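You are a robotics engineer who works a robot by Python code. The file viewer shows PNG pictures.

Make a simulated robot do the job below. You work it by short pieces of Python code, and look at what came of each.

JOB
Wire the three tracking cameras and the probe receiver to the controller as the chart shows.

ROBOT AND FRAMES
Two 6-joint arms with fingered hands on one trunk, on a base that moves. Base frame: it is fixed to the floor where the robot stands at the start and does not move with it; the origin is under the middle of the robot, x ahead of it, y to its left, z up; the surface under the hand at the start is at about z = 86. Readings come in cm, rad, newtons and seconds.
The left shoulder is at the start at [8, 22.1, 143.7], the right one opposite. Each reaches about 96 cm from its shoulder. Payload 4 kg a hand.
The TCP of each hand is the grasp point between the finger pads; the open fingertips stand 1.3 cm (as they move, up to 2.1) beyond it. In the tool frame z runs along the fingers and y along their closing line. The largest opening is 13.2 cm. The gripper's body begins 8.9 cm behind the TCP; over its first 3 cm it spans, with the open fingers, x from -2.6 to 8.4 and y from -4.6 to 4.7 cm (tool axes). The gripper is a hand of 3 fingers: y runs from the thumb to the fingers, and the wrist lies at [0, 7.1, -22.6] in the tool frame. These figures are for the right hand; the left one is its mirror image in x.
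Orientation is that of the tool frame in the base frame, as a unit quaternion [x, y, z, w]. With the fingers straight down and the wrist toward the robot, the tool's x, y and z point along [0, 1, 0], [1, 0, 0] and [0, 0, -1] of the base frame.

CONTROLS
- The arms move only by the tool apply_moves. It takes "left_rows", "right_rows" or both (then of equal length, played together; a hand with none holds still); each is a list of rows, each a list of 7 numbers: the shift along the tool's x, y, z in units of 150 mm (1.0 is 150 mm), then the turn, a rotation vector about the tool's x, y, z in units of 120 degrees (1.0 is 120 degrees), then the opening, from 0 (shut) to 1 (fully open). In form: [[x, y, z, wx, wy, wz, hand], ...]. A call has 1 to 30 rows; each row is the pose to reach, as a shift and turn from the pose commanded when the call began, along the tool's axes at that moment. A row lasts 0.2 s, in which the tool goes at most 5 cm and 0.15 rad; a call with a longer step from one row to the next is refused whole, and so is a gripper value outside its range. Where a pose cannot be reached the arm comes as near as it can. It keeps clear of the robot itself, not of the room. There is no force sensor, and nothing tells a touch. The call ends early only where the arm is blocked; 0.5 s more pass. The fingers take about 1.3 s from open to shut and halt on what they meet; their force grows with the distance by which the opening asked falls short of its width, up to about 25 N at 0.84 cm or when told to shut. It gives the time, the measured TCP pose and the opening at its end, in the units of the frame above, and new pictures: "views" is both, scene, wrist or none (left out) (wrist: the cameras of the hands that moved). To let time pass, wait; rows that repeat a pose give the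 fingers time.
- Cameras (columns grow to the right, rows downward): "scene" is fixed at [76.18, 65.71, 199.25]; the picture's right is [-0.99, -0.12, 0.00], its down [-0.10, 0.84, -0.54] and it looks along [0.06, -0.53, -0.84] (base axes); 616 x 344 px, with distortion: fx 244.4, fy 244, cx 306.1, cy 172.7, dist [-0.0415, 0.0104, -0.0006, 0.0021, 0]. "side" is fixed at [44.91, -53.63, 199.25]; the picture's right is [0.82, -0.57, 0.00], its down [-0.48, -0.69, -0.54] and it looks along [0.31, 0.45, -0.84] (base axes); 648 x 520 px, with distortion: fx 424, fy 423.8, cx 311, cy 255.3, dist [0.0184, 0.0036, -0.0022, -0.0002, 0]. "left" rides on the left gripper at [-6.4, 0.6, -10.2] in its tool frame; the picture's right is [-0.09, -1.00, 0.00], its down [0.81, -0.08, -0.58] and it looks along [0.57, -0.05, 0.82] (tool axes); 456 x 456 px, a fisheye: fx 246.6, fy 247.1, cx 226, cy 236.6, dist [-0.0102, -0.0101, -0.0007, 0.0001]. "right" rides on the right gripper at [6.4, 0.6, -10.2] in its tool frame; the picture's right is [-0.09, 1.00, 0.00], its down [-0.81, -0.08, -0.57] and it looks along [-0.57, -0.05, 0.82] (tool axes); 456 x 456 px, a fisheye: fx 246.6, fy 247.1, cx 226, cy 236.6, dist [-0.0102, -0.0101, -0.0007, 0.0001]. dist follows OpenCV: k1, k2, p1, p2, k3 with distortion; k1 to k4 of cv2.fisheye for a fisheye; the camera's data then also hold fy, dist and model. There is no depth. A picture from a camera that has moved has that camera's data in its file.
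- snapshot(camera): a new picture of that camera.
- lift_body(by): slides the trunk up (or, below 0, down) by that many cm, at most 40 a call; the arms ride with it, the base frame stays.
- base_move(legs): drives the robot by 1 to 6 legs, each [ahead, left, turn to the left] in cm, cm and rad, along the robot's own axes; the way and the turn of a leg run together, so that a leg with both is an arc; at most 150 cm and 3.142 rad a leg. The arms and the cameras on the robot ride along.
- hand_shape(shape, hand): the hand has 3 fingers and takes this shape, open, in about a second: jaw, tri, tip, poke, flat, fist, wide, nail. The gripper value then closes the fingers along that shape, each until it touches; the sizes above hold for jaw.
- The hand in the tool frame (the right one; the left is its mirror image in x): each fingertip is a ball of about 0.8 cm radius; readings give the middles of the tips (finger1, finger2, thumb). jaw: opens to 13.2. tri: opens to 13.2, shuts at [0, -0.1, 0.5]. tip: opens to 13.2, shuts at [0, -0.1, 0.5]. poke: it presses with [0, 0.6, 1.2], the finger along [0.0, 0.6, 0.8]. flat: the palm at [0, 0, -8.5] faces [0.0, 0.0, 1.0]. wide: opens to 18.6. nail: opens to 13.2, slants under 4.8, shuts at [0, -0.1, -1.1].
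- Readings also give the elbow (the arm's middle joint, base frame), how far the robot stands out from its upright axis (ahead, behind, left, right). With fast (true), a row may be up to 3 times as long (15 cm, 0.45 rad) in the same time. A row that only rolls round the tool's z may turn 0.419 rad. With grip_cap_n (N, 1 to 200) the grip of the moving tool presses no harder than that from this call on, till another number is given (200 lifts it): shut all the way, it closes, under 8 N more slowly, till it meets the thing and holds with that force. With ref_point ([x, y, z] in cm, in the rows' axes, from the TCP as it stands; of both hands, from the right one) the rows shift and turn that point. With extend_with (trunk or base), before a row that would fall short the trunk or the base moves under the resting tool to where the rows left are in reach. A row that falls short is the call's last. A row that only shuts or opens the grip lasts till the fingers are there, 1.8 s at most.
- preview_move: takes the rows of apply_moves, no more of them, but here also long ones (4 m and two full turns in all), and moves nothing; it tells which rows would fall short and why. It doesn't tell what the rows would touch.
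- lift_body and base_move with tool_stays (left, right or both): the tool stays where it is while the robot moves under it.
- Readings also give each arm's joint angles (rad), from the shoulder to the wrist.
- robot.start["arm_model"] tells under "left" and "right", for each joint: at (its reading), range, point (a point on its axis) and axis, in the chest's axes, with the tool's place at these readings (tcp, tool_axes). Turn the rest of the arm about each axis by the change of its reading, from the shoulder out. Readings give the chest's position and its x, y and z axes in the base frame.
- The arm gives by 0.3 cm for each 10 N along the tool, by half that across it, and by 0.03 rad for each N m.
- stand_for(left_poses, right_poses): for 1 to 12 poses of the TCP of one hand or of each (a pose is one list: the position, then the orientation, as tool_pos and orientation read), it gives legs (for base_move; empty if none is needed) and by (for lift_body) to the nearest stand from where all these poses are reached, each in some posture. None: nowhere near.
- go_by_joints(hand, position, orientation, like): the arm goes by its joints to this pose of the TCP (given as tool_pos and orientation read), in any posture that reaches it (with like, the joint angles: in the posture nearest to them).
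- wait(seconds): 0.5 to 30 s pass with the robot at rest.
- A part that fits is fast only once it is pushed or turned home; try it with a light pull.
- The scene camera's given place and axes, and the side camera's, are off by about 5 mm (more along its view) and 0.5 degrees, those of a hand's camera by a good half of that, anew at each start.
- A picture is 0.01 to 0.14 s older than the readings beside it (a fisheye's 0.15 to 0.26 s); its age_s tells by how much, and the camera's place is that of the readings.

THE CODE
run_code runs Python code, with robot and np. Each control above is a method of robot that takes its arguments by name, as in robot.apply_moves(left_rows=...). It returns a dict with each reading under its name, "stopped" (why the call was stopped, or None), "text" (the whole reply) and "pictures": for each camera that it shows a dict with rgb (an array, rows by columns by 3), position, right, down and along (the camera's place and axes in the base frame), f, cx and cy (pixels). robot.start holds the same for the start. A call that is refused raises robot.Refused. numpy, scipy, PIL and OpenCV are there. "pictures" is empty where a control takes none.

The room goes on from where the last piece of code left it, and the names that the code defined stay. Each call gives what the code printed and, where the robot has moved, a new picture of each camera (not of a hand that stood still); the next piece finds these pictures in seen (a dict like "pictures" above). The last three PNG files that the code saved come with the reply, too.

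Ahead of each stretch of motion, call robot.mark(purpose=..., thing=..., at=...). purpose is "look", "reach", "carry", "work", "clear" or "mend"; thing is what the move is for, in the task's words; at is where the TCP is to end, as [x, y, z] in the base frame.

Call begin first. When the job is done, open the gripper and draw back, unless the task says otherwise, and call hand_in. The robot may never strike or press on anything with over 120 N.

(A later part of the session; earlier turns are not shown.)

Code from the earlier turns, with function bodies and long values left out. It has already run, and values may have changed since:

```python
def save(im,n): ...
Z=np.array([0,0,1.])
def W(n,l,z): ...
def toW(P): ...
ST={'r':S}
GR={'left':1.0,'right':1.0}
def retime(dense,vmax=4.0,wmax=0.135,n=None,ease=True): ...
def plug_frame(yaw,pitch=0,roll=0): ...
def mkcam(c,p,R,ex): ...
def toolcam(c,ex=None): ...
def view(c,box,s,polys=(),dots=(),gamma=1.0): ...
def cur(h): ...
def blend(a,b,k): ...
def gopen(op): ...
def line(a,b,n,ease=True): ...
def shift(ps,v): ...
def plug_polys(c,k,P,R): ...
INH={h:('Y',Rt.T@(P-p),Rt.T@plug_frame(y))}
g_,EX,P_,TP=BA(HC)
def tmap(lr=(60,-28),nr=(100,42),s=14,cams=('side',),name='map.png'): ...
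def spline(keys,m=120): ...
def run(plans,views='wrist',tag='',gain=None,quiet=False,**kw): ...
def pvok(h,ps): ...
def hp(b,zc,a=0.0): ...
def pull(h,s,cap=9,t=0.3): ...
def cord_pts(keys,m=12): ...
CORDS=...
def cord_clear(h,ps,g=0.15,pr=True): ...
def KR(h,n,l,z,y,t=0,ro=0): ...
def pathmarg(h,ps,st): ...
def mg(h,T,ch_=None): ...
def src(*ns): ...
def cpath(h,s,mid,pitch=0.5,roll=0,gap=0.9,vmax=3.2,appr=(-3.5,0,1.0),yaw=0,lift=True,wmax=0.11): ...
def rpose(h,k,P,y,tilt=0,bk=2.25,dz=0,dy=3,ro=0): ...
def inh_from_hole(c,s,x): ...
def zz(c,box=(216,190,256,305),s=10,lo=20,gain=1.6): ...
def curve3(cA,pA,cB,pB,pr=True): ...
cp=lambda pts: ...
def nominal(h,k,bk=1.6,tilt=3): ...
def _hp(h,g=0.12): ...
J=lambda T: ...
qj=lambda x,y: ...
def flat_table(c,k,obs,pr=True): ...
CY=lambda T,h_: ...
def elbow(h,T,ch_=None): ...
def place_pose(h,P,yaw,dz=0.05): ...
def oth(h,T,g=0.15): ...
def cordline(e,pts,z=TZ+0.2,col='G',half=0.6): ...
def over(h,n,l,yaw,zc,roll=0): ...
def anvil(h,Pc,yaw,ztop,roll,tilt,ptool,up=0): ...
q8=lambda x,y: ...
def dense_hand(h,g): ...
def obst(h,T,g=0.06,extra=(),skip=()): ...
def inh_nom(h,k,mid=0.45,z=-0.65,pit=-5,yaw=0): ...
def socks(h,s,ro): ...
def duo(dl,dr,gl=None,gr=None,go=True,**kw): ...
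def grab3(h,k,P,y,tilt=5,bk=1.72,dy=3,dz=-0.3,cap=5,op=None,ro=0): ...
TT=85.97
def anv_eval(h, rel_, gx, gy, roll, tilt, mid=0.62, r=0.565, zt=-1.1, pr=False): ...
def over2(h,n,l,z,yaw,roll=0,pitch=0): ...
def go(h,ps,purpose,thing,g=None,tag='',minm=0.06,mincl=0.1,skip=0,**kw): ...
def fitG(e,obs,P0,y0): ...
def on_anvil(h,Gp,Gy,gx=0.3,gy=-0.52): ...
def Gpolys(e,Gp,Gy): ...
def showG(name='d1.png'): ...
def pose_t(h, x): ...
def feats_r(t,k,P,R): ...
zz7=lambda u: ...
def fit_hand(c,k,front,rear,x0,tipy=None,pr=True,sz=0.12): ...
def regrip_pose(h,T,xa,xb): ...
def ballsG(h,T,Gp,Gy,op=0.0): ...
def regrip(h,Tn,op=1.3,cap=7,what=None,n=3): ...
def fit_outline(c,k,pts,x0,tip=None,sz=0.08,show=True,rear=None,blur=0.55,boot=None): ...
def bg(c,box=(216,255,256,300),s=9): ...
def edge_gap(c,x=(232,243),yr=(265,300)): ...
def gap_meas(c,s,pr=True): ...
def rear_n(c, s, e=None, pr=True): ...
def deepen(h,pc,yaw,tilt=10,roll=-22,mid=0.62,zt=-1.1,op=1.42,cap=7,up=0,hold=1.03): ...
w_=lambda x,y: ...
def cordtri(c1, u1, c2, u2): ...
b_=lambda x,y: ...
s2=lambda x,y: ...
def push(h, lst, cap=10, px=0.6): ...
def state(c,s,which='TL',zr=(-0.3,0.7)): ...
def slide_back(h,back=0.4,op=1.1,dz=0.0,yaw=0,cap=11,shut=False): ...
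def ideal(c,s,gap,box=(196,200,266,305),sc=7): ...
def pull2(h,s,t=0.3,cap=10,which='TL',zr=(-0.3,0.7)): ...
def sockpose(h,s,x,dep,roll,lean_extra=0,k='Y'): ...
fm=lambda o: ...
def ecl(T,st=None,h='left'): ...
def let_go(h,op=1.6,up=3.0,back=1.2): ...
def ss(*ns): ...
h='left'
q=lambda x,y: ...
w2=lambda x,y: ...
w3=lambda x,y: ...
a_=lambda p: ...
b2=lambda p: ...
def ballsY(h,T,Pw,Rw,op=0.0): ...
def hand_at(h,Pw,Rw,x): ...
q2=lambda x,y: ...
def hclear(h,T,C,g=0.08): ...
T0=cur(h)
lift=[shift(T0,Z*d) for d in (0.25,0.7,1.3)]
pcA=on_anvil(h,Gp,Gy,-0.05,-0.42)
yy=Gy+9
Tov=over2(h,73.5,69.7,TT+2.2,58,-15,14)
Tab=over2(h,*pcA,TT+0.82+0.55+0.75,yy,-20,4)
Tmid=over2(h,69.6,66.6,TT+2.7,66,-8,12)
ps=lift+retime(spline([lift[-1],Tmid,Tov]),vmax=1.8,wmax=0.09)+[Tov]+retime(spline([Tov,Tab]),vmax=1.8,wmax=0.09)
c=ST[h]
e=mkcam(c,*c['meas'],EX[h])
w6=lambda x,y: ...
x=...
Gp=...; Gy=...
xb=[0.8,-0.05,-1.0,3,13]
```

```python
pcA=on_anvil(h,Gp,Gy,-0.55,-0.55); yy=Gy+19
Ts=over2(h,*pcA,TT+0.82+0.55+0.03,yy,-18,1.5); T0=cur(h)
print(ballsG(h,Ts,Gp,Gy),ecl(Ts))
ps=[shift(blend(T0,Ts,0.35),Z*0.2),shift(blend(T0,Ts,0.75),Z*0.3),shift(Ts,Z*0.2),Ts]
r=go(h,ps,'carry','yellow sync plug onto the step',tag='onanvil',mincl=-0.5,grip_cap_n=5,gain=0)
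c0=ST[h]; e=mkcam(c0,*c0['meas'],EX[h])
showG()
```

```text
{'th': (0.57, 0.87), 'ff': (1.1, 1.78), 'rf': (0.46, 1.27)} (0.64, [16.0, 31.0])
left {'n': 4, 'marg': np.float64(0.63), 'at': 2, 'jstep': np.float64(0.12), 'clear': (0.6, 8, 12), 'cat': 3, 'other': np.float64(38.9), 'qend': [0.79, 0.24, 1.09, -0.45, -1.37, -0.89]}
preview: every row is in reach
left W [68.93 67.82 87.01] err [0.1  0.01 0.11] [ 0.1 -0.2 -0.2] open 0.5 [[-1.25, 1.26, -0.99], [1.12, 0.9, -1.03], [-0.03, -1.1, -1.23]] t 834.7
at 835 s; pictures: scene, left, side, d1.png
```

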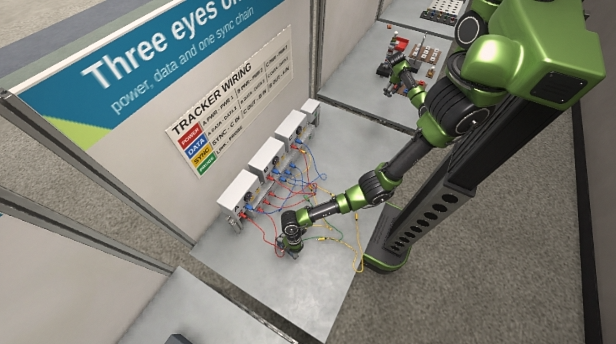

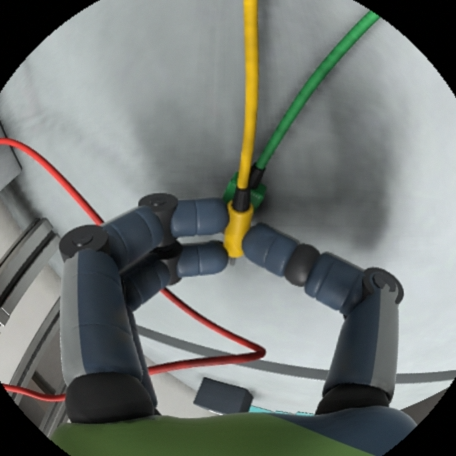

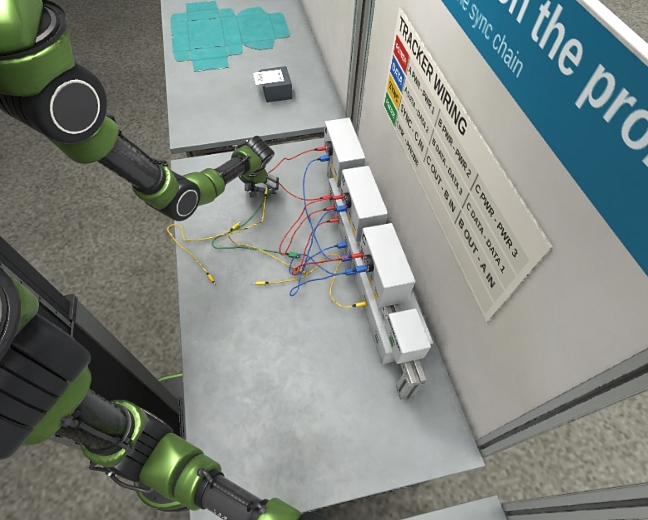

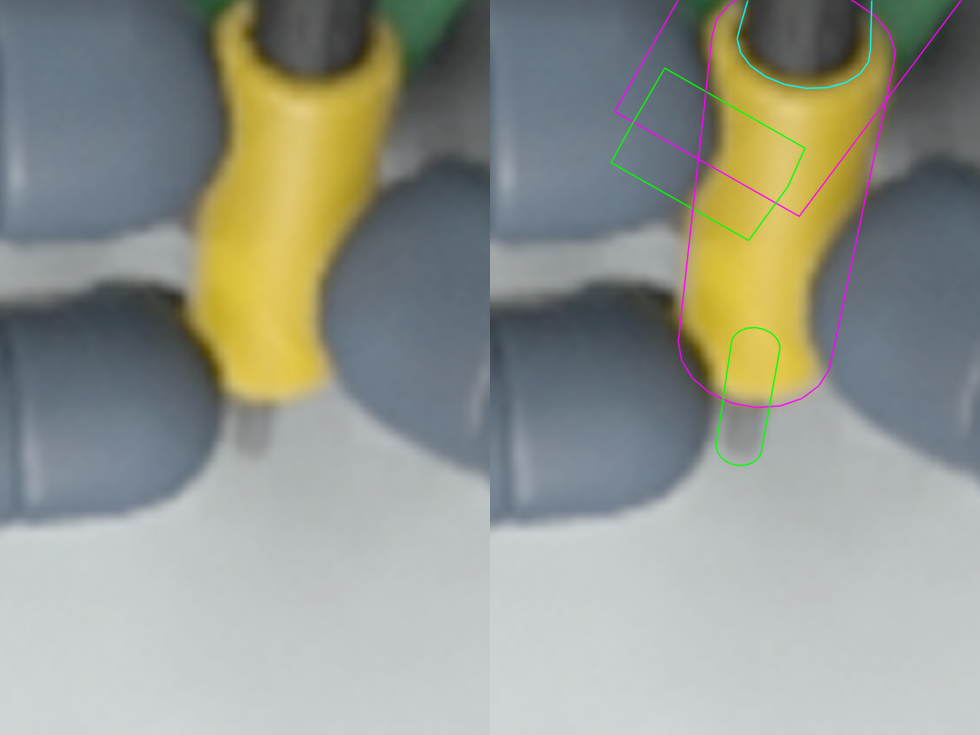

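```python
Tf=anvil(h,W(*pcA,0),yy,TT+0.82,-18,18,(0.95,-0.05,-0.97)); print(ballsG(h,Tf,Gp,Gy),ballsG(h,Tf,Gp,Gy,0.15))
c=deepen(h,pcA,yy,tilt=18,roll=-18,mid=0.95,zt=-0.97,op=1.45,hold=1.0)
print(ballsG(h,c['meas'],Gp,Gy))
```

```text
{'th': (-0.24, 0.15), 'ff': (0.34, 1.16), 'rf': (0.04, 0.47)} {'th': (-0.12, 0.1), 'ff': (0.39, 1.21), 'rf': (0.18, 0.52)}
move [-0.12 -0.94 -0.69] tool [-1.07 -0.04  0.48] turn [ 0.1  4.9 -0.9]
left W [68.85 66.82 86.31] err [ 0.14 -0.05  0.09] [-0.1 -0.1 -0.1] open 1.57  t 836.9
left W [68.76 66.86 86.18] err [ 0.04 -0.01 -0.03] [-0.2 -0.1 -0. ] open 1.24  t 838.2
[[-1.15, 1.45, -1.16], [1.14, 1.14, -1.26], [-0.04, -1.33, -1.32]]
{'th': (-0.28, 0.11), 'ff': (0.31, 1.13), 'rf': (0.05, 0.45)}
at 838 s; pictures: scene, left, side, d1.png
```

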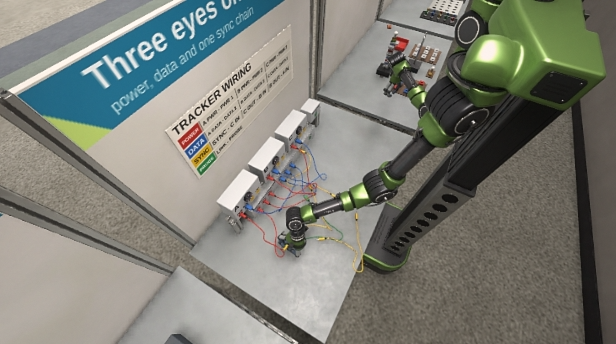

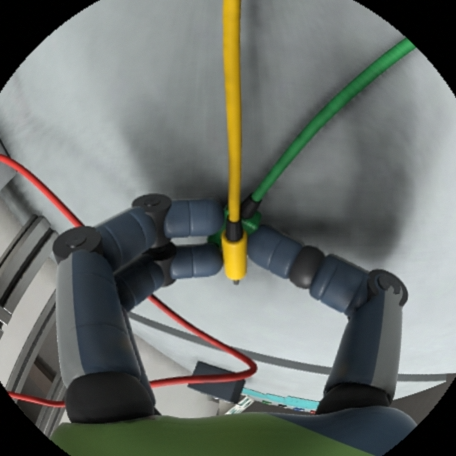

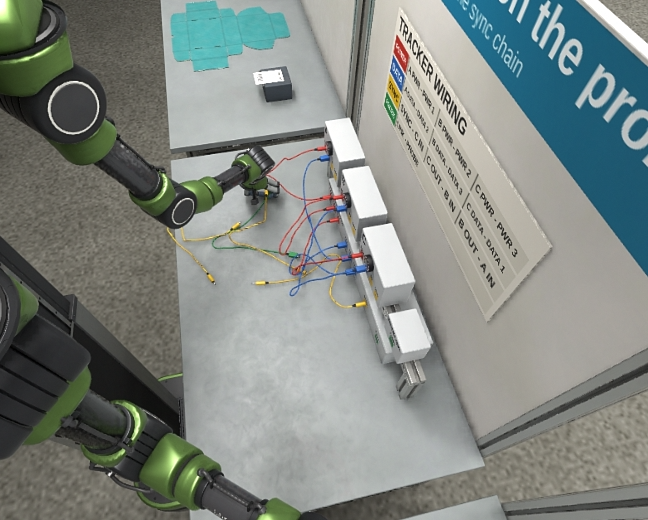

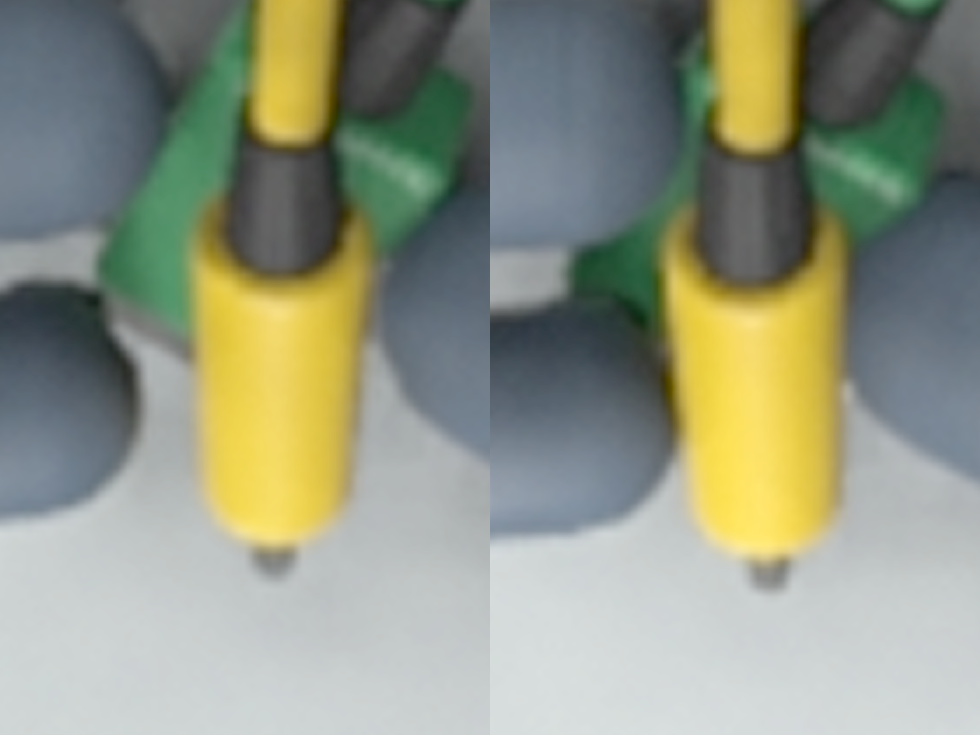

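```python
x=fit_outline(c,'Y',[(664,255),(672,340),(692,510),(765,560),(725,550),(815,545),(847,245),(841,420),(840,500)],[1.0,-0.05,-1.0,8,17],tip=(770,590),rear=(755,287),sz=0.1,blur=0.35)
Tm=c['meas'];P_,R_=pose_t(h,x); Pw=Tm[0]+Tm[1]@P_; Rw=Tm[1]@R_
print('height',Pw[2]-TT,'pitch',np.degrees(np.arcsin(Rw[2,0])), ballsY(h,Tm,Pw,Rw))
for roll in(0,4):
    T=sockpose(h,'AIN',x,1.2,roll,0); print('  ',roll,obst(h,T),ecl(T))
```

```text
in hand: mid 0.99 y -0.11 z -0.94 yaw 8.3 tilt 13.4 res [ 0.1  0.   0.2 -0.1  0.  -0.2 -0.1  0.4  0.3 -0.2  0.   0.1  0.   0.2
 -0. ]
height 1.3127767151624568 pitch 1.496021616754948 {'th': -0.09, 'ff': 0.08, 'rf': 0.32}
   0 {'tip': 0.59, 'face': 0.98, 'lens': 0.81, 'ADATA': 0.14} (0.88, [22.0, 29.0])
   4 {'tip': 0.59, 'face': 0.98, 'lens': 0.66, 'ADATA': 0.37} (0.9, [22.0, 28.0])
at 838 s; pictures: d2.png
```

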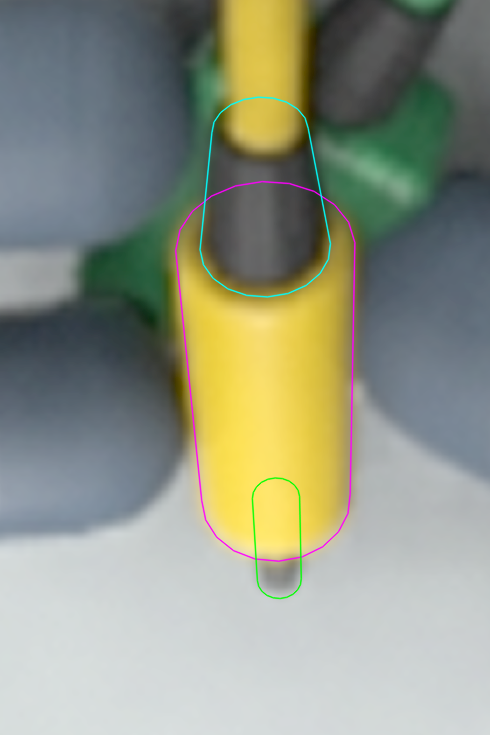

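```python
xh=x; INH[h]=('Y',*pose_t(h,x)); T0=cur(h)
robot.mark(purpose='carry',thing='yellow sync plug to A IN',at=(T0[0]+Z*1.2).tolist())
c0=ST[h]
r=run({h:([T0,T0,shift(T0,Z*0.25),shift(T0,Z*0.65),shift(T0,Z*1.2)],gopen(0.86))},tag='lift',grip_cap_n=7,gain=0); c=ST[h]; print(r['left_fingertips'])
save(np.hstack([view(x_,(196,180,266,305),7,gamma=0.6) for x_ in (c0,c)]),'d1.png')
```

```text
left W [68.7  66.84 87.45] err [-0.01 -0.03  0.04] [-0.2  0.1 -0.1] open 0.91  t 839.8
[[-1.23, 1.32, -1.17], [1.21, 1.11, -1.13], [-0.02, -1.37, -1.24]]
at 840 s; pictures: scene, left, side, d1.png
```

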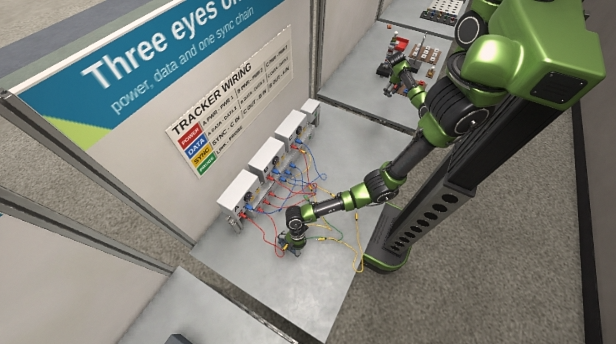

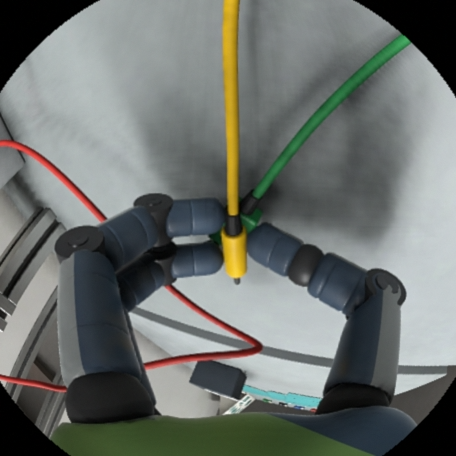

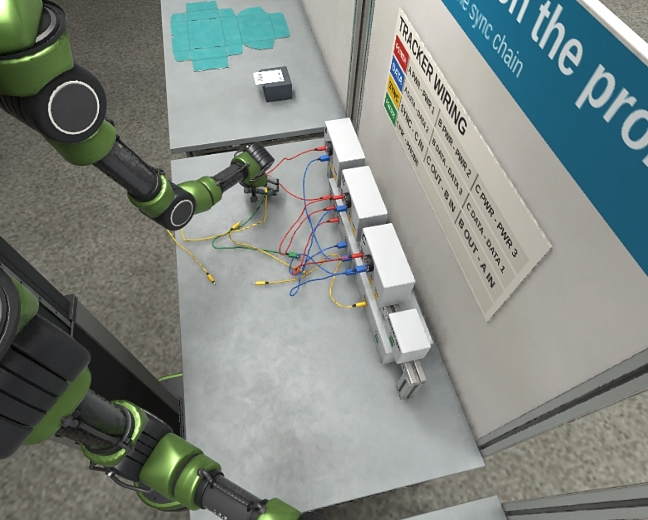

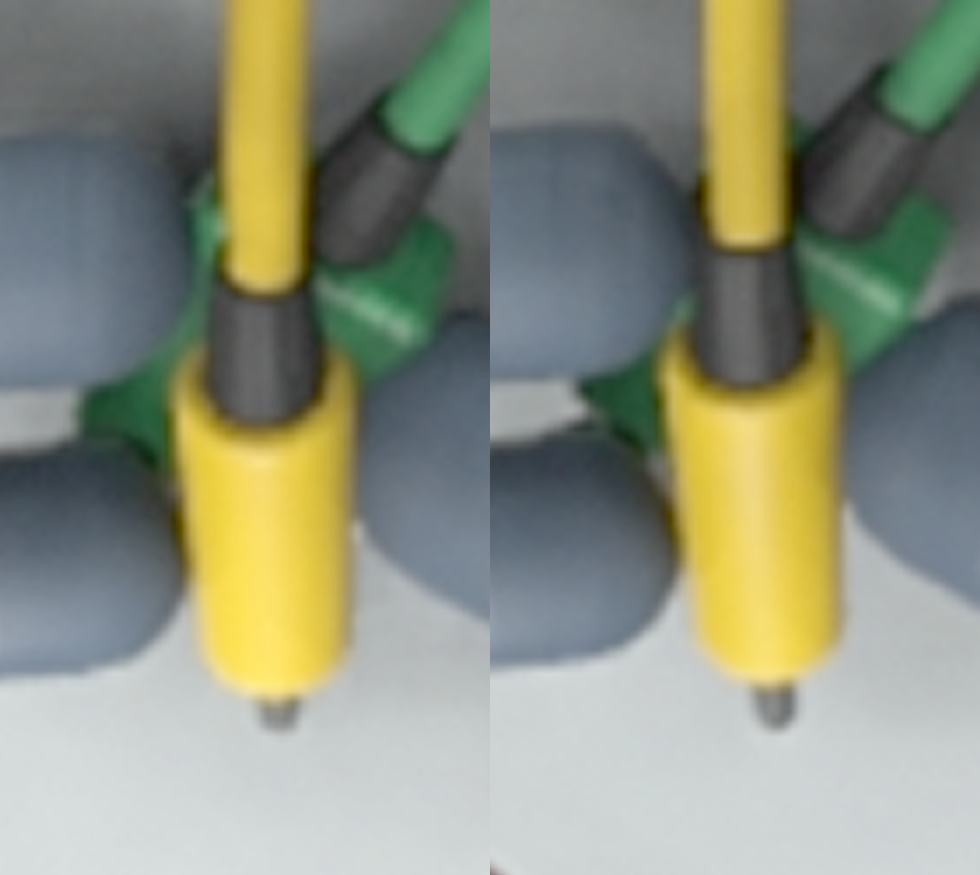

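```python
dd=np.array([np.cos(np.radians(yy)),np.sin(np.radians(yy))]); mv=-2.0*dd
T1=shift(T0,W(*mv,0.06)); Tc=cur(h)
robot.mark(purpose='mend',thing='put the green plug back down',at=T1[0].tolist())
ps=[shift(blend(Tc,T1,0.5),Z*0.3),shift(T1,Z*0.3),T1,T1]
assert 'every row' in pvok(h,ps)
r=run({h:(ps+[T1],[GR[h]]*4+[gopen(1.42)])},tag='loose',grip_cap_n=7,gain=0); c=ST[h]; Gp=Gp+mv; e=mkcam(c,*c['meas'],EX[h])
save(np.hstack([view(c,(196,180,276,305),7,gamma=0.6),view(c,(196,180,276,305),7,gamma=0.6,polys=Gpolys(e,Gp,Gy))]),'d1.png')
```

```text
preview: every row is in reach
left W [68.18 64.89 86.35] err [ 0.05 -0.07  0.07] [-0.2  0.  -0.1] open 1.48  t 841.9
at 842 s; pictures: scene, left, side, d1.png
```

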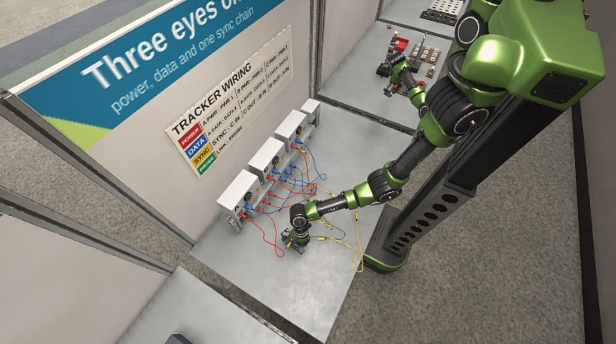

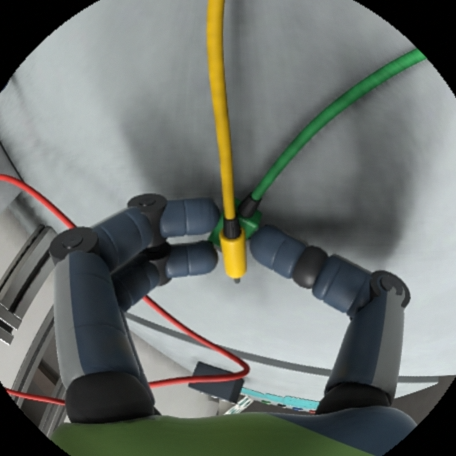

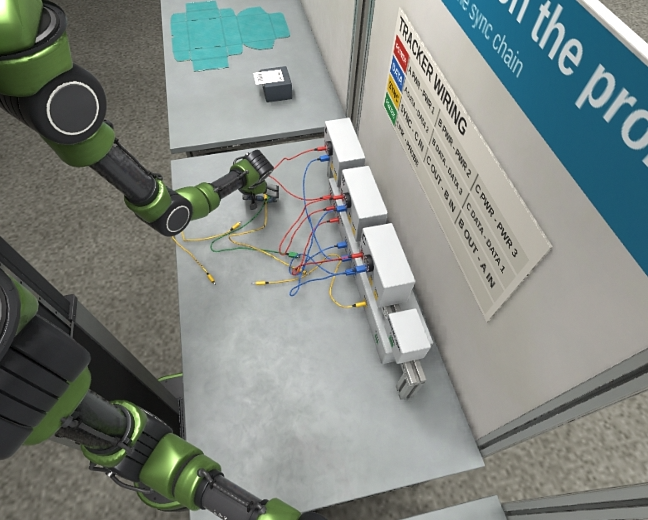

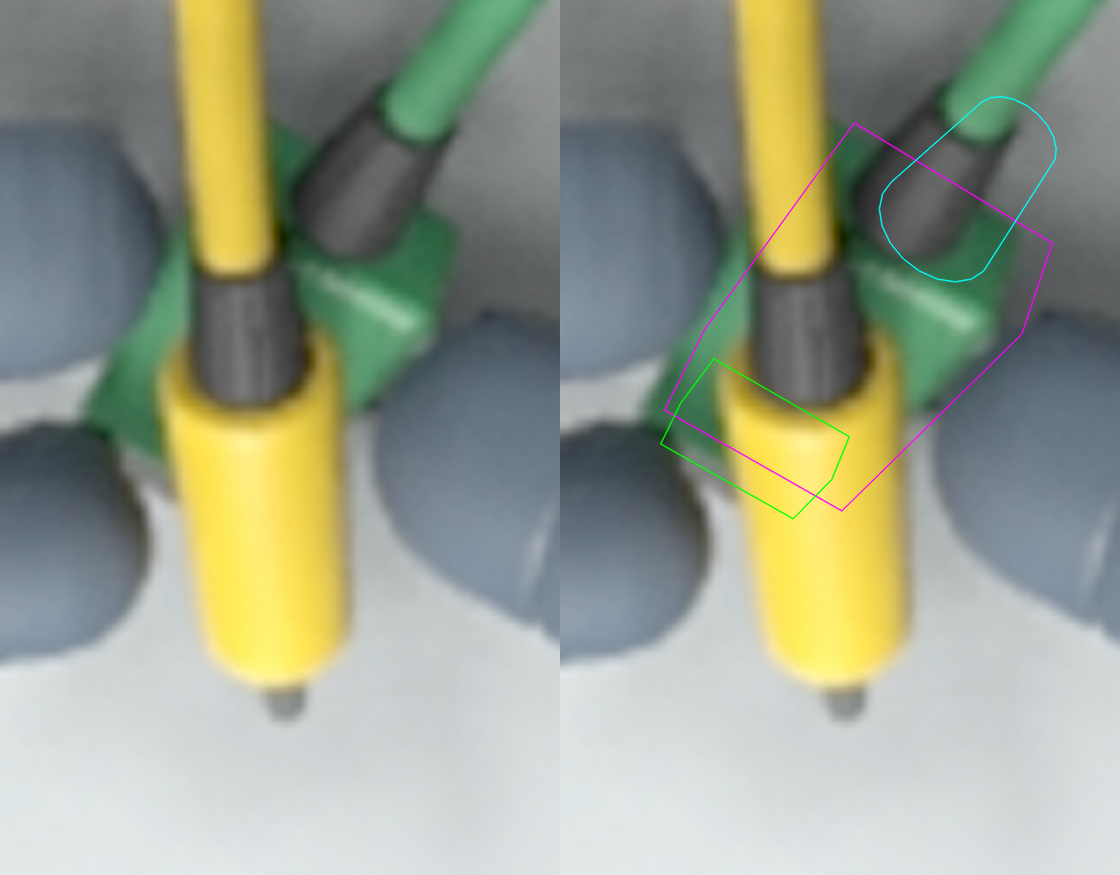

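```python
q3=lambda x,y:np.array([196+x/7,180+y/7]); w4=lambda x,y:(x,y-140)
Gp,Gy=fitG(e,{'bl':q3(462,228),'br':q3(272,115),'rl':q3(425,332)},Gp,Gy)
x=fit_outline(c,'Y',[w4(159,380),w4(182,510),w4(203,640),w4(275,692),w4(235,680),w4(325,672),w4(338,365),w4(347,500),w4(352,620)],[0.9,-0.05,-0.95,10,15],tip=w4(287,723),rear=w4(250,412),sz=0.1,blur=0.35)
Tm=c['meas'];P_,R_=pose_t(h,x); Pw=Tm[0]+Tm[1]@P_; Rw=Tm[1]@R_
u=plug_frame(Gy).T@Rw[:,0]
print('in G frame',(plug_frame(Gy).T@(Pw-W(*Gp,TT))).round(2),'yaw',np.degrees(np.arctan2(u[1],u[0])),'pitch',np.degrees(np.arcsin(u[2])))
print(ballsG(h,Tm,Gp,Gy),ballsY(h,Tm,Pw,Rw,0.2))
hd=np.degrees(np.arctan2(*toW(Rw[:,0])[1::-1])); Pw1=Pw.copy(); Pw1[2]=TT+0.82+0.55
for ro in(-18,-24,-28,-32):
  for xb in([0.85,-0.05,-0.97,8,12],[0.85,-0.05,-0.97,8,8],[0.85,-0.05,-0.9,8,8]):
    Tn=hand_at(h,Pw1,plug_frame(hd,0,ro),xb); print(ro,xb,ballsG(h,Tn,Gp,Gy),ecl(Tn))
```

```text
G at [68.23 64.81 51.65  0.01] res [-0.3  1.1 -0.2 -0.1  0.4 -0.9  0.1]
in hand: mid 0.97 y -0.07 z -0.85 yaw 10.7 tilt 12.6 res [ 0.   0.4  0.1 -0.3  0.1  0.3  0.2  0.1  0.3 -0.1  0.   0.   0.   0.4
 -0. ]
in G frame [0.49 0.7  1.4 ] yaw 32.5734619535291 pitch 1.434128765794869
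{'th': (-0.09, 0.28), 'ff': (0.47, 1.29), 'rf': (0.05, 0.61)} {'th': 0.19, 'ff': 0.25, 'rf': 0.39}
-18 [0.85, -0.05, -0.97, 8, 12] {'th': (-0.11, 0.26), 'ff': (0.3, 1.12), 'rf': (0.02, 0.56)} (0.58, [16.0, 29.0])
-18 [0.85, -0.05, -0.97, 8, 8] {'th': (-0.07, 0.3), 'ff': (0.29, 1.11), 'rf': (0.1, 0.71)} (0.56, [16.0, 30.0])
-18 [0.85, -0.05, -0.9, 8, 8] {'th': (-0.02, 0.37), 'ff': (0.36, 1.18), 'rf': (0.15, 0.78)} (0.56, [16.0, 30.0])
-24 [0.85, -0.05, -0.97, 8, 12] {'th': (-0.18, 0.12), 'ff': (0.42, 1.24), 'rf': (0.09, 0.67)} (0.66, [14.0, 28.0])
-24 [0.85, -0.05, -0.97, 8, 8] {'th': (-0.14, 0.16), 'ff': (0.41, 1.23), 'rf': (0.18, 0.81)} (0.63, [15.0, 29.0])
-24 [0.85, -0.05, -0.9, 8, 8] {'th': (-0.1, 0.23), 'ff': (0.48, 1.3), 'rf': (0.22, 0.88)} (0.63, [15.0, 29.0])
-28 [0.85, -0.05, -0.97, 8, 12] {'th': (-0.22, 0.03), 'ff': (0.5, 1.32), 'rf': (0.14, 0.75)} (0.71, [13.0, 28.0])
-28 [0.85, -0.05, -0.97, 8, 8] {'th': (-0.18, 0.07), 'ff': (0.49, 1.31), 'rf': (0.22, 0.88)} (0.68, [14.0, 29.0])
-28 [0.85, -0.05, -0.9, 8, 8] {'th': (-0.15, 0.13), 'ff': (0.55, 1.37), 'rf': (0.26, 0.94)} (0.68, [14.0, 29.0])
-32 [0.85, -0.05, -0.97, 8, 12] {'th': (-0.25, -0.06), 'ff': (0.57, 1.39), 'rf': (0.19, 0.82)} (0.77, [13.0, 27.0])
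-32 [0.85, -0.05, -0.97, 8, 8] {'th': (-0.22, -0.02), 'ff': (0.56, 1.38), 'rf': (0.27, 0.95)} (0.74, [13.0, 28.0])
-32 [0.85, -0.05, -0.9, 8, 8] {'th': (-0.19, 0.04), 'ff': (0.62, 1.44), 'rf': (0.31, 1.01)} (0.74, [13.0, 28.0])
at 842 s; pictures: d2.png
```

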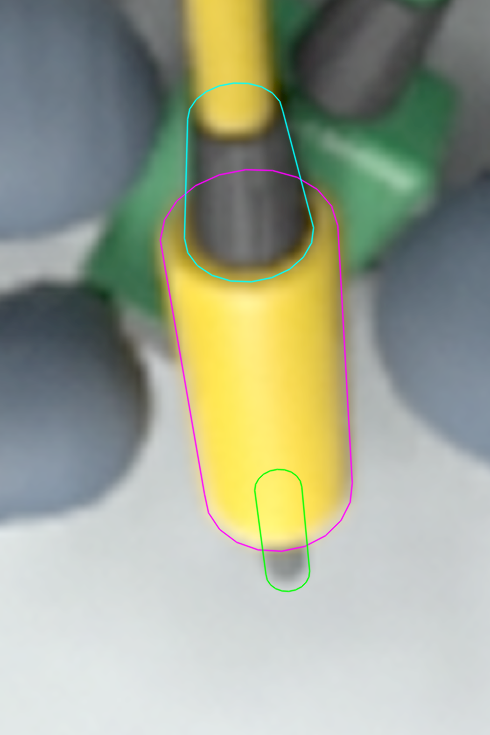

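```python
xb=[0.88,-0.05,-0.97,8,10]; Tn=hand_at(h,Pw1,plug_frame(hd,0,-30),xb); print(ballsG(h,Tn,Gp,Gy),ballsG(h,Tn,Gp,Gy,0.15))
ps=line(cur(h),Tn,3)
r=go(h,ps,'reach','rear grip on the yellow sync plug',tag='re',mincl=-0.8,grip_cap_n=7,gain=0); c0=ST[h]
print(ballsG(h,c0['meas'],Gp,Gy))
if r:
    robot.mark(purpose='carry',thing='yellow sync plug to A IN',at=(Tn[0]+Z*1.2).tolist())
    r=run({h:([Tn,Tn,Tn,shift(Tn,Z*0.25),shift(Tn,Z*0.65),shift(Tn,Z*1.2)],gopen(0.88))},tag='lift',grip_cap_n=7,gain=0); c=ST[h]; print(r['left_fingertips'])
    save(np.hstack([view(x_,(196,180,266,305),7,gamma=0.6) for x_ in (c0,c)]),'d1.png')
```

```text
{'th': (-0.24, -0.0), 'ff': (0.52, 1.34), 'rf': (0.21, 0.84)} {'th': (-0.12, -0.07), 'ff': (0.59, 1.41), 'rf': (0.34, 0.91)}
left {'n': 3, 'marg': np.float64(0.68), 'at': 0, 'jstep': np.float64(0.08), 'clear': (-0.4, 8, 12), 'cat': 1, 'other': np.float64(36.4), 'qend': [0.83, 0.12, 1.22, -0.3, -1.28, -0.86]}
preview: every row is in reach
left W [68.32 64.84 86.58] err [-0.09 -0.06  0.24] [ 0.2  0.2 -0.2] open 1.57  t 843.5
{'th': (-0.14, 0.24), 'ff': (0.76, 1.58), 'rf': (0.39, 1.07)}
left W [68.47 64.82 87.45] err [ 0.06 -0.07 -0.09] [ 0.2 -0.2 -0.2] open 0.93  t 845.7
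[[-1.25, 1.31, -1.09], [1.14, 1.25, -1.15], [-0.02, -1.43, -1.18]]
at 846 s; pictures: scene, left, side, d1.png
```

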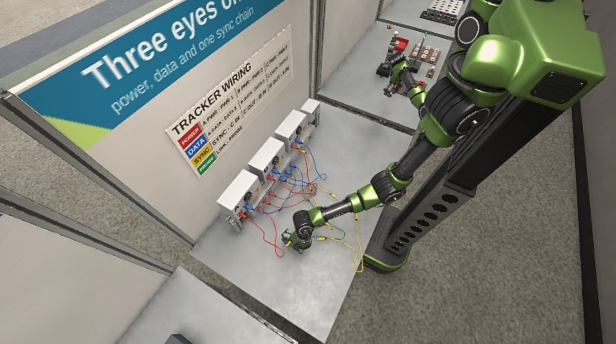

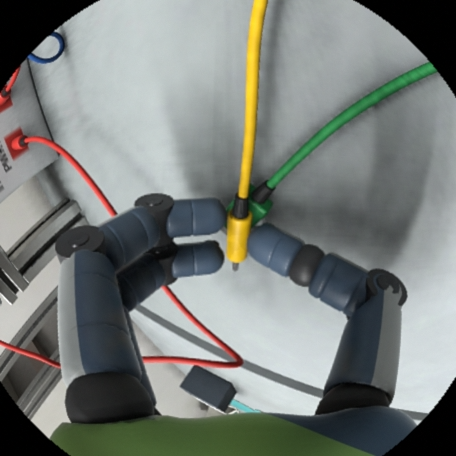

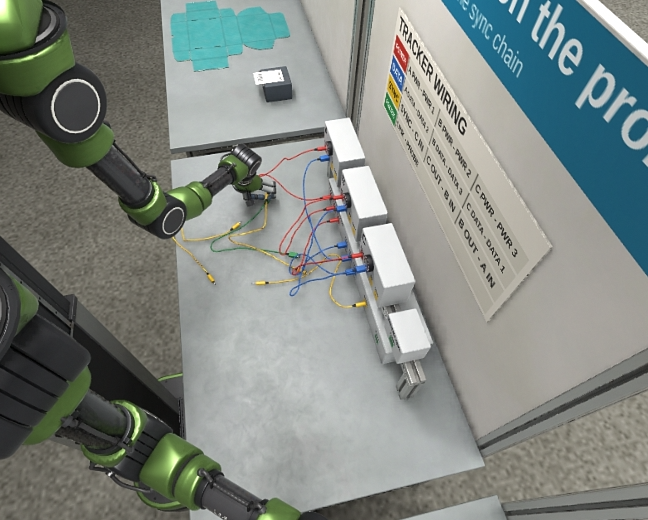

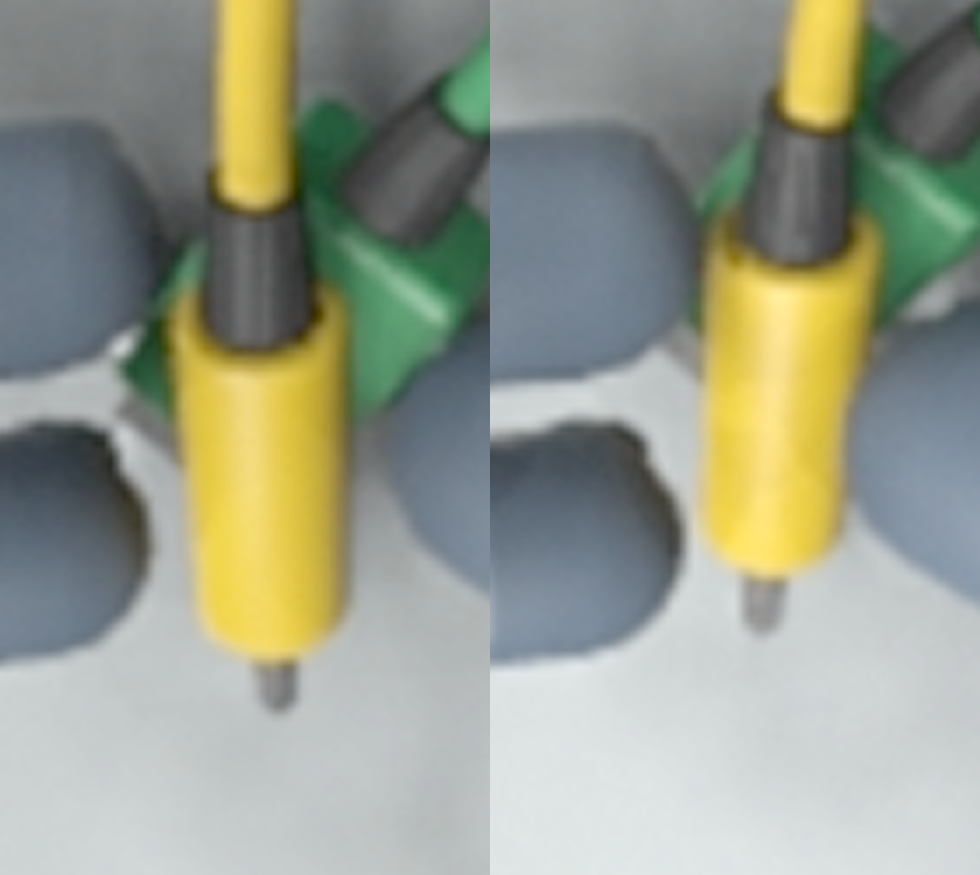

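```python
e=mkcam(c,*c['meas'],EX[h])
save(view(c,(196,165,286,290),7,gamma=0.6,polys=Gpolys(e,Gp,Gy)),'a.png')
x=fit_outline(c,'Y',[w4(708,240),w4(703,400),w4(703,530),w4(770,578),w4(730,565),w4(820,565),w4(882,240),w4(868,340),w4(845,520)],[0.5,-0.05,0.1,3,10],tip=w4(761,636),rear=w4(797,270),sz=0.1,blur=0.35)
Tm=c['meas'];P_,R_=pose_t(h,x); Pw=Tm[0]+Tm[1]@P_; Rw=Tm[1]@R_
u=plug_frame(Gy).T@Rw[:,0]
print('in G frame',(plug_frame(Gy).T@(Pw-W(*Gp,TT))).round(2),'yaw',np.degrees(np.arctan2(u[1],u[0])),'pitch',np.degrees(np.arcsin(u[2])))
```

```text
in hand: mid 0.64 y -0.26 z 0.12 yaw 3.3 tilt 7.5 res [-0.3  0.   0.6 -0.1  0.2  0.1 -0.3  0.2  0.2  0.3 -0.3  0.  -0.3  0.1
 -0. ]
in G frame [0.65 0.3  1.39] yaw 29.62852610092503 pitch 4.628417929308146
at 846 s; pictures: a.png, d2.png
```

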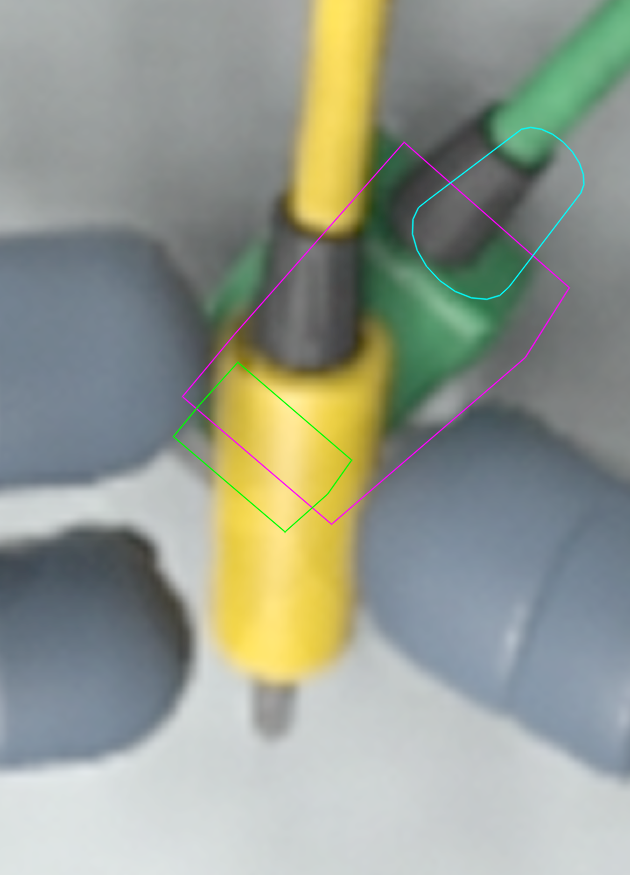

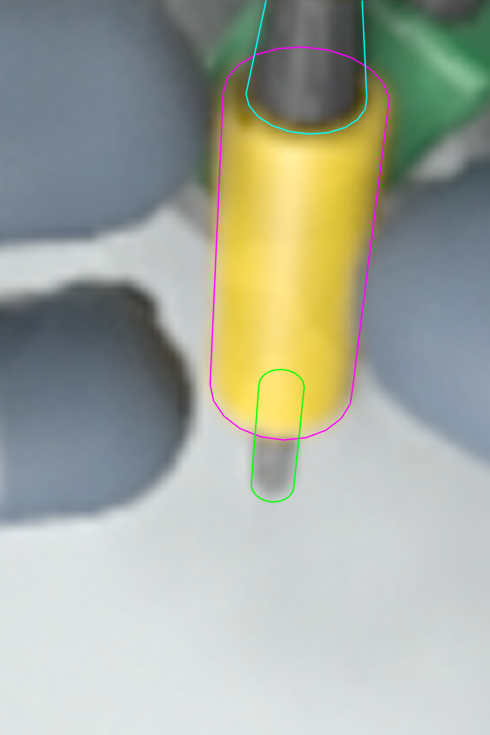

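```python
q4=lambda x,y:np.array([196+x/7,165+y/7])
Gp,Gy=fitG(e,{'bl':q4(532,270),'br':q4(374,122),'rl':q4(494,332)},Gp,Gy)
print('in G frame',(plug_frame(Gy).T@(Pw-W(*Gp,TT))).round(2))
hd=np.degrees(np.arctan2(*toW(Rw[:,0])[1::-1])); Pw1=Pw.copy(); Pw1[2]=TT+0.82+0.55+0.05
for ro in(-20,-23):
  for xb in([0.85,0.0,-1.03,6,7],[0.85,0,-1.0,6,9],[0.8,0,-1.08,6,6]):
    Tn=hand_at(h,Pw1,plug_frame(hd,3.5,ro),xb); print(ro,xb,ballsG(h,Tn,Gp,Gy),ecl(Tn),obst(h,sockpose(h,'AIN',xb,1.2,3,3)))
```

```text
G at [68.47 64.69 50.88  0.  ] res [ 0.5 -0.6  0.2  0.2 -0.6  0.4  0. ]
in G frame [0.59 0.57 1.39]
-20 [0.85, 0.0, -1.03, 6, 7] {'th': (-0.19, 0.2), 'ff': (0.32, 1.14), 'rf': (0.12, 0.66)} (0.61, [15.0, 29.0]) {'tip': 0.36, 'face': 0.63, 'lens': 0.41, 'ADATA': 0.24}
-20 [0.85, 0, -1.0, 6, 9] {'th': (-0.19, 0.21), 'ff': (0.36, 1.18), 'rf': (0.1, 0.61)} (0.62, [15.0, 29.0]) {'tip': 0.37, 'face': 0.67, 'lens': 0.63, 'ADATA': 0.25}
-20 [0.8, 0, -1.08, 6, 6] {'th': (-0.18, 0.18), 'ff': (0.28, 1.1), 'rf': (0.1, 0.66)} (0.6, [16.0, 30.0]) {'tip': 0.3, 'face': 0.57, 'lens': 0.23, 'ADATA': 0.22}
-23 [0.85, 0.0, -1.03, 6, 7] {'th': (-0.22, 0.13), 'ff': (0.38, 1.2), 'rf': (0.15, 0.71)} (0.65, [15.0, 29.0]) {'tip': 0.36, 'face': 0.63, 'lens': 0.41, 'ADATA': 0.24}
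-23 [0.85, 0, -1.0, 6, 9] {'th': (-0.22, 0.14), 'ff': (0.41, 1.23), 'rf': (0.13, 0.67)} (0.66, [14.0, 28.0]) {'tip': 0.37, 'face': 0.67, 'lens': 0.63, 'ADATA': 0.25}
-23 [0.8, 0, -1.08, 6, 6] {'th': (-0.21, 0.11), 'ff': (0.34, 1.16), 'rf': (0.14, 0.71)} (0.64, [15.0, 29.0]) {'tip': 0.3, 'face': 0.57, 'lens': 0.23, 'ADATA': 0.22}
at 846 s; pictures: none, as the robot has not moved
```

```python
xb=[0.88,0.03,-1.0,6,7]; Tn=hand_at(h,Pw1,plug_frame(hd,3.5,-23),xb); T0=cur(h)
Tup=shift(Tn,-Tn[1][:,2]*0.9)
ps=[blend(T0,Tup,0.5),Tup,blend(Tup,Tn,0.55),Tn,Tn]
print([ballsY(h,p,Pw1,Rw,0.2) for p in ps])
robot.mark(purpose='mend',thing='rear grip on the yellow sync plug',at=Tn[0].tolist())
assert 'every row' in pvok(h,ps)
r=run({h:(ps,gopen(1.5))},tag='re',grip_cap_n=7,gain=0); c0=ST[h]; e=mkcam(c0,*c0['meas'],EX[h])
print(ballsG(h,c0['meas'],Gp,Gy))
save(np.hstack([view(c0,(196,180,276,305),7,gamma=0.6),view(c0,(196,180,276,305),7,gamma=0.6,polys=Gpolys(e,Gp,Gy)+plug_polys(e,'Y',Pw1,Rw))]),'d1.png')
```

```text
[{'th': 0.53, 'ff': 0.66, 'rf': 0.58}, {'th': 0.54, 'ff': 0.46, 'rf': 0.49}, {'th': 0.31, 'ff': 0.23, 'rf': 0.33}, {'th': 0.2, 'ff': 0.15, 'rf': 0.28}, {'th': 0.2, 'ff': 0.15, 'rf': 0.28}]
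preview: every row is in reach
left W [68.63 64.65 86.42] err [ 0.02 -0.15  0.13] [0.1 0.1 0.1] open 1.58  t 847.6
{'th': (-0.24, 0.28), 'ff': (0.52, 1.34), 'rf': (0.31, 0.85)}
at 848 s; pictures: scene, left, side, d1.png
```

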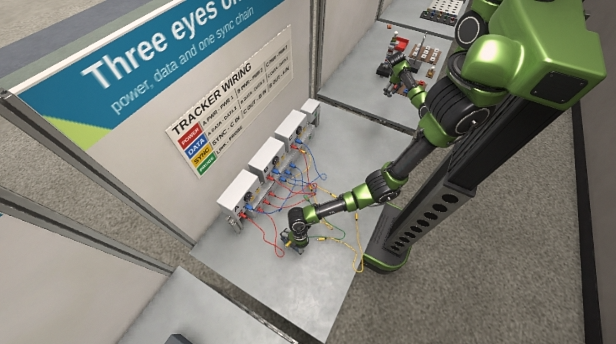

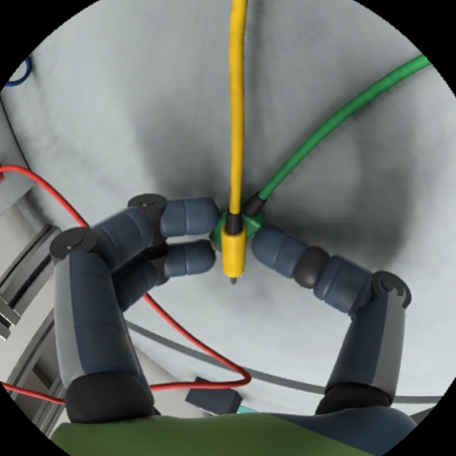

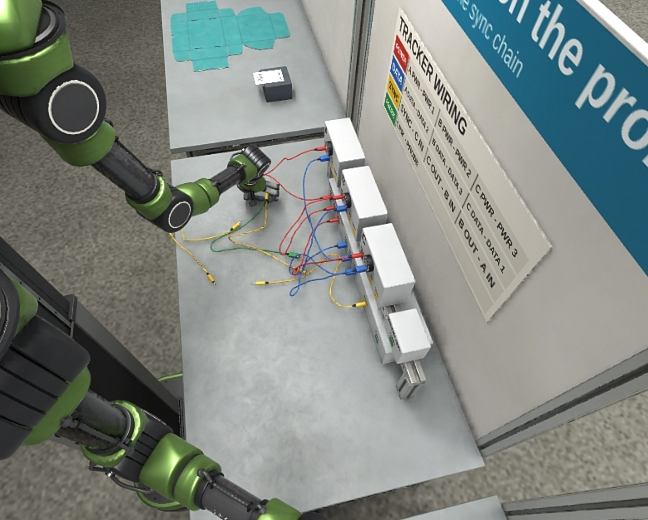

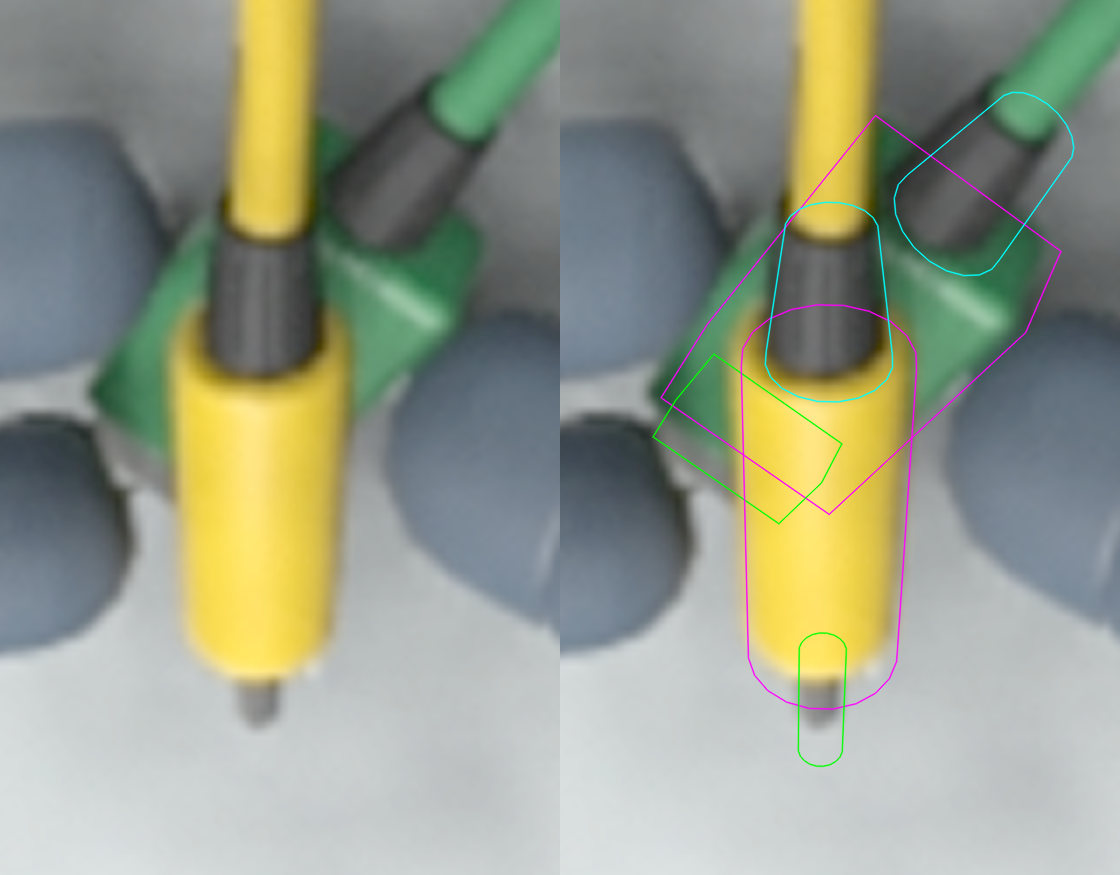

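```python
robot.mark(purpose='carry',thing='yellow sync plug to A IN',at=(Tn[0]+Z*1.2).tolist())
r=run({h:([Tn]*3,0)},tag='shut',grip_cap_n=6,gain=0); c1=ST[h]; print(ballsG(h,c1['meas'],Gp,Gy))
r=run({h:([shift(Tn,Z*0.3),shift(Tn,Z*0.7),shift(Tn,Z*1.3)],0)},tag='lift',grip_cap_n=6,gain=0); c=ST[h]
save(np.hstack([view(x_,(196,180,266,305),7,gamma=0.6) for x_ in (c1,c)]),'d1.png')
```

```text
left W [68.59 64.67 86.34] err [-0.02 -0.12  0.05] [ 0.   0.1 -0. ] open 0.79 [[-1.18, 1.2, -1.1], [1.17, 1.04, -1.13], [-0.01, -1.19, -1.34]] t 848.9
{'th': (-0.24, 0.2), 'ff': (0.44, 1.26), 'rf': (0.23, 0.77)}
left W [68.64 64.71 87.59] err [ 0.03 -0.08 -0.  ] [ 0.1  0.  -0. ] open 0.74 [[-1.25, 1.36, -0.93], [1.17, 1.04, -1.13], [-0.01, -1.28, -1.2]] t 850.0
at 850 s; pictures: scene, left, side, d1.png
```

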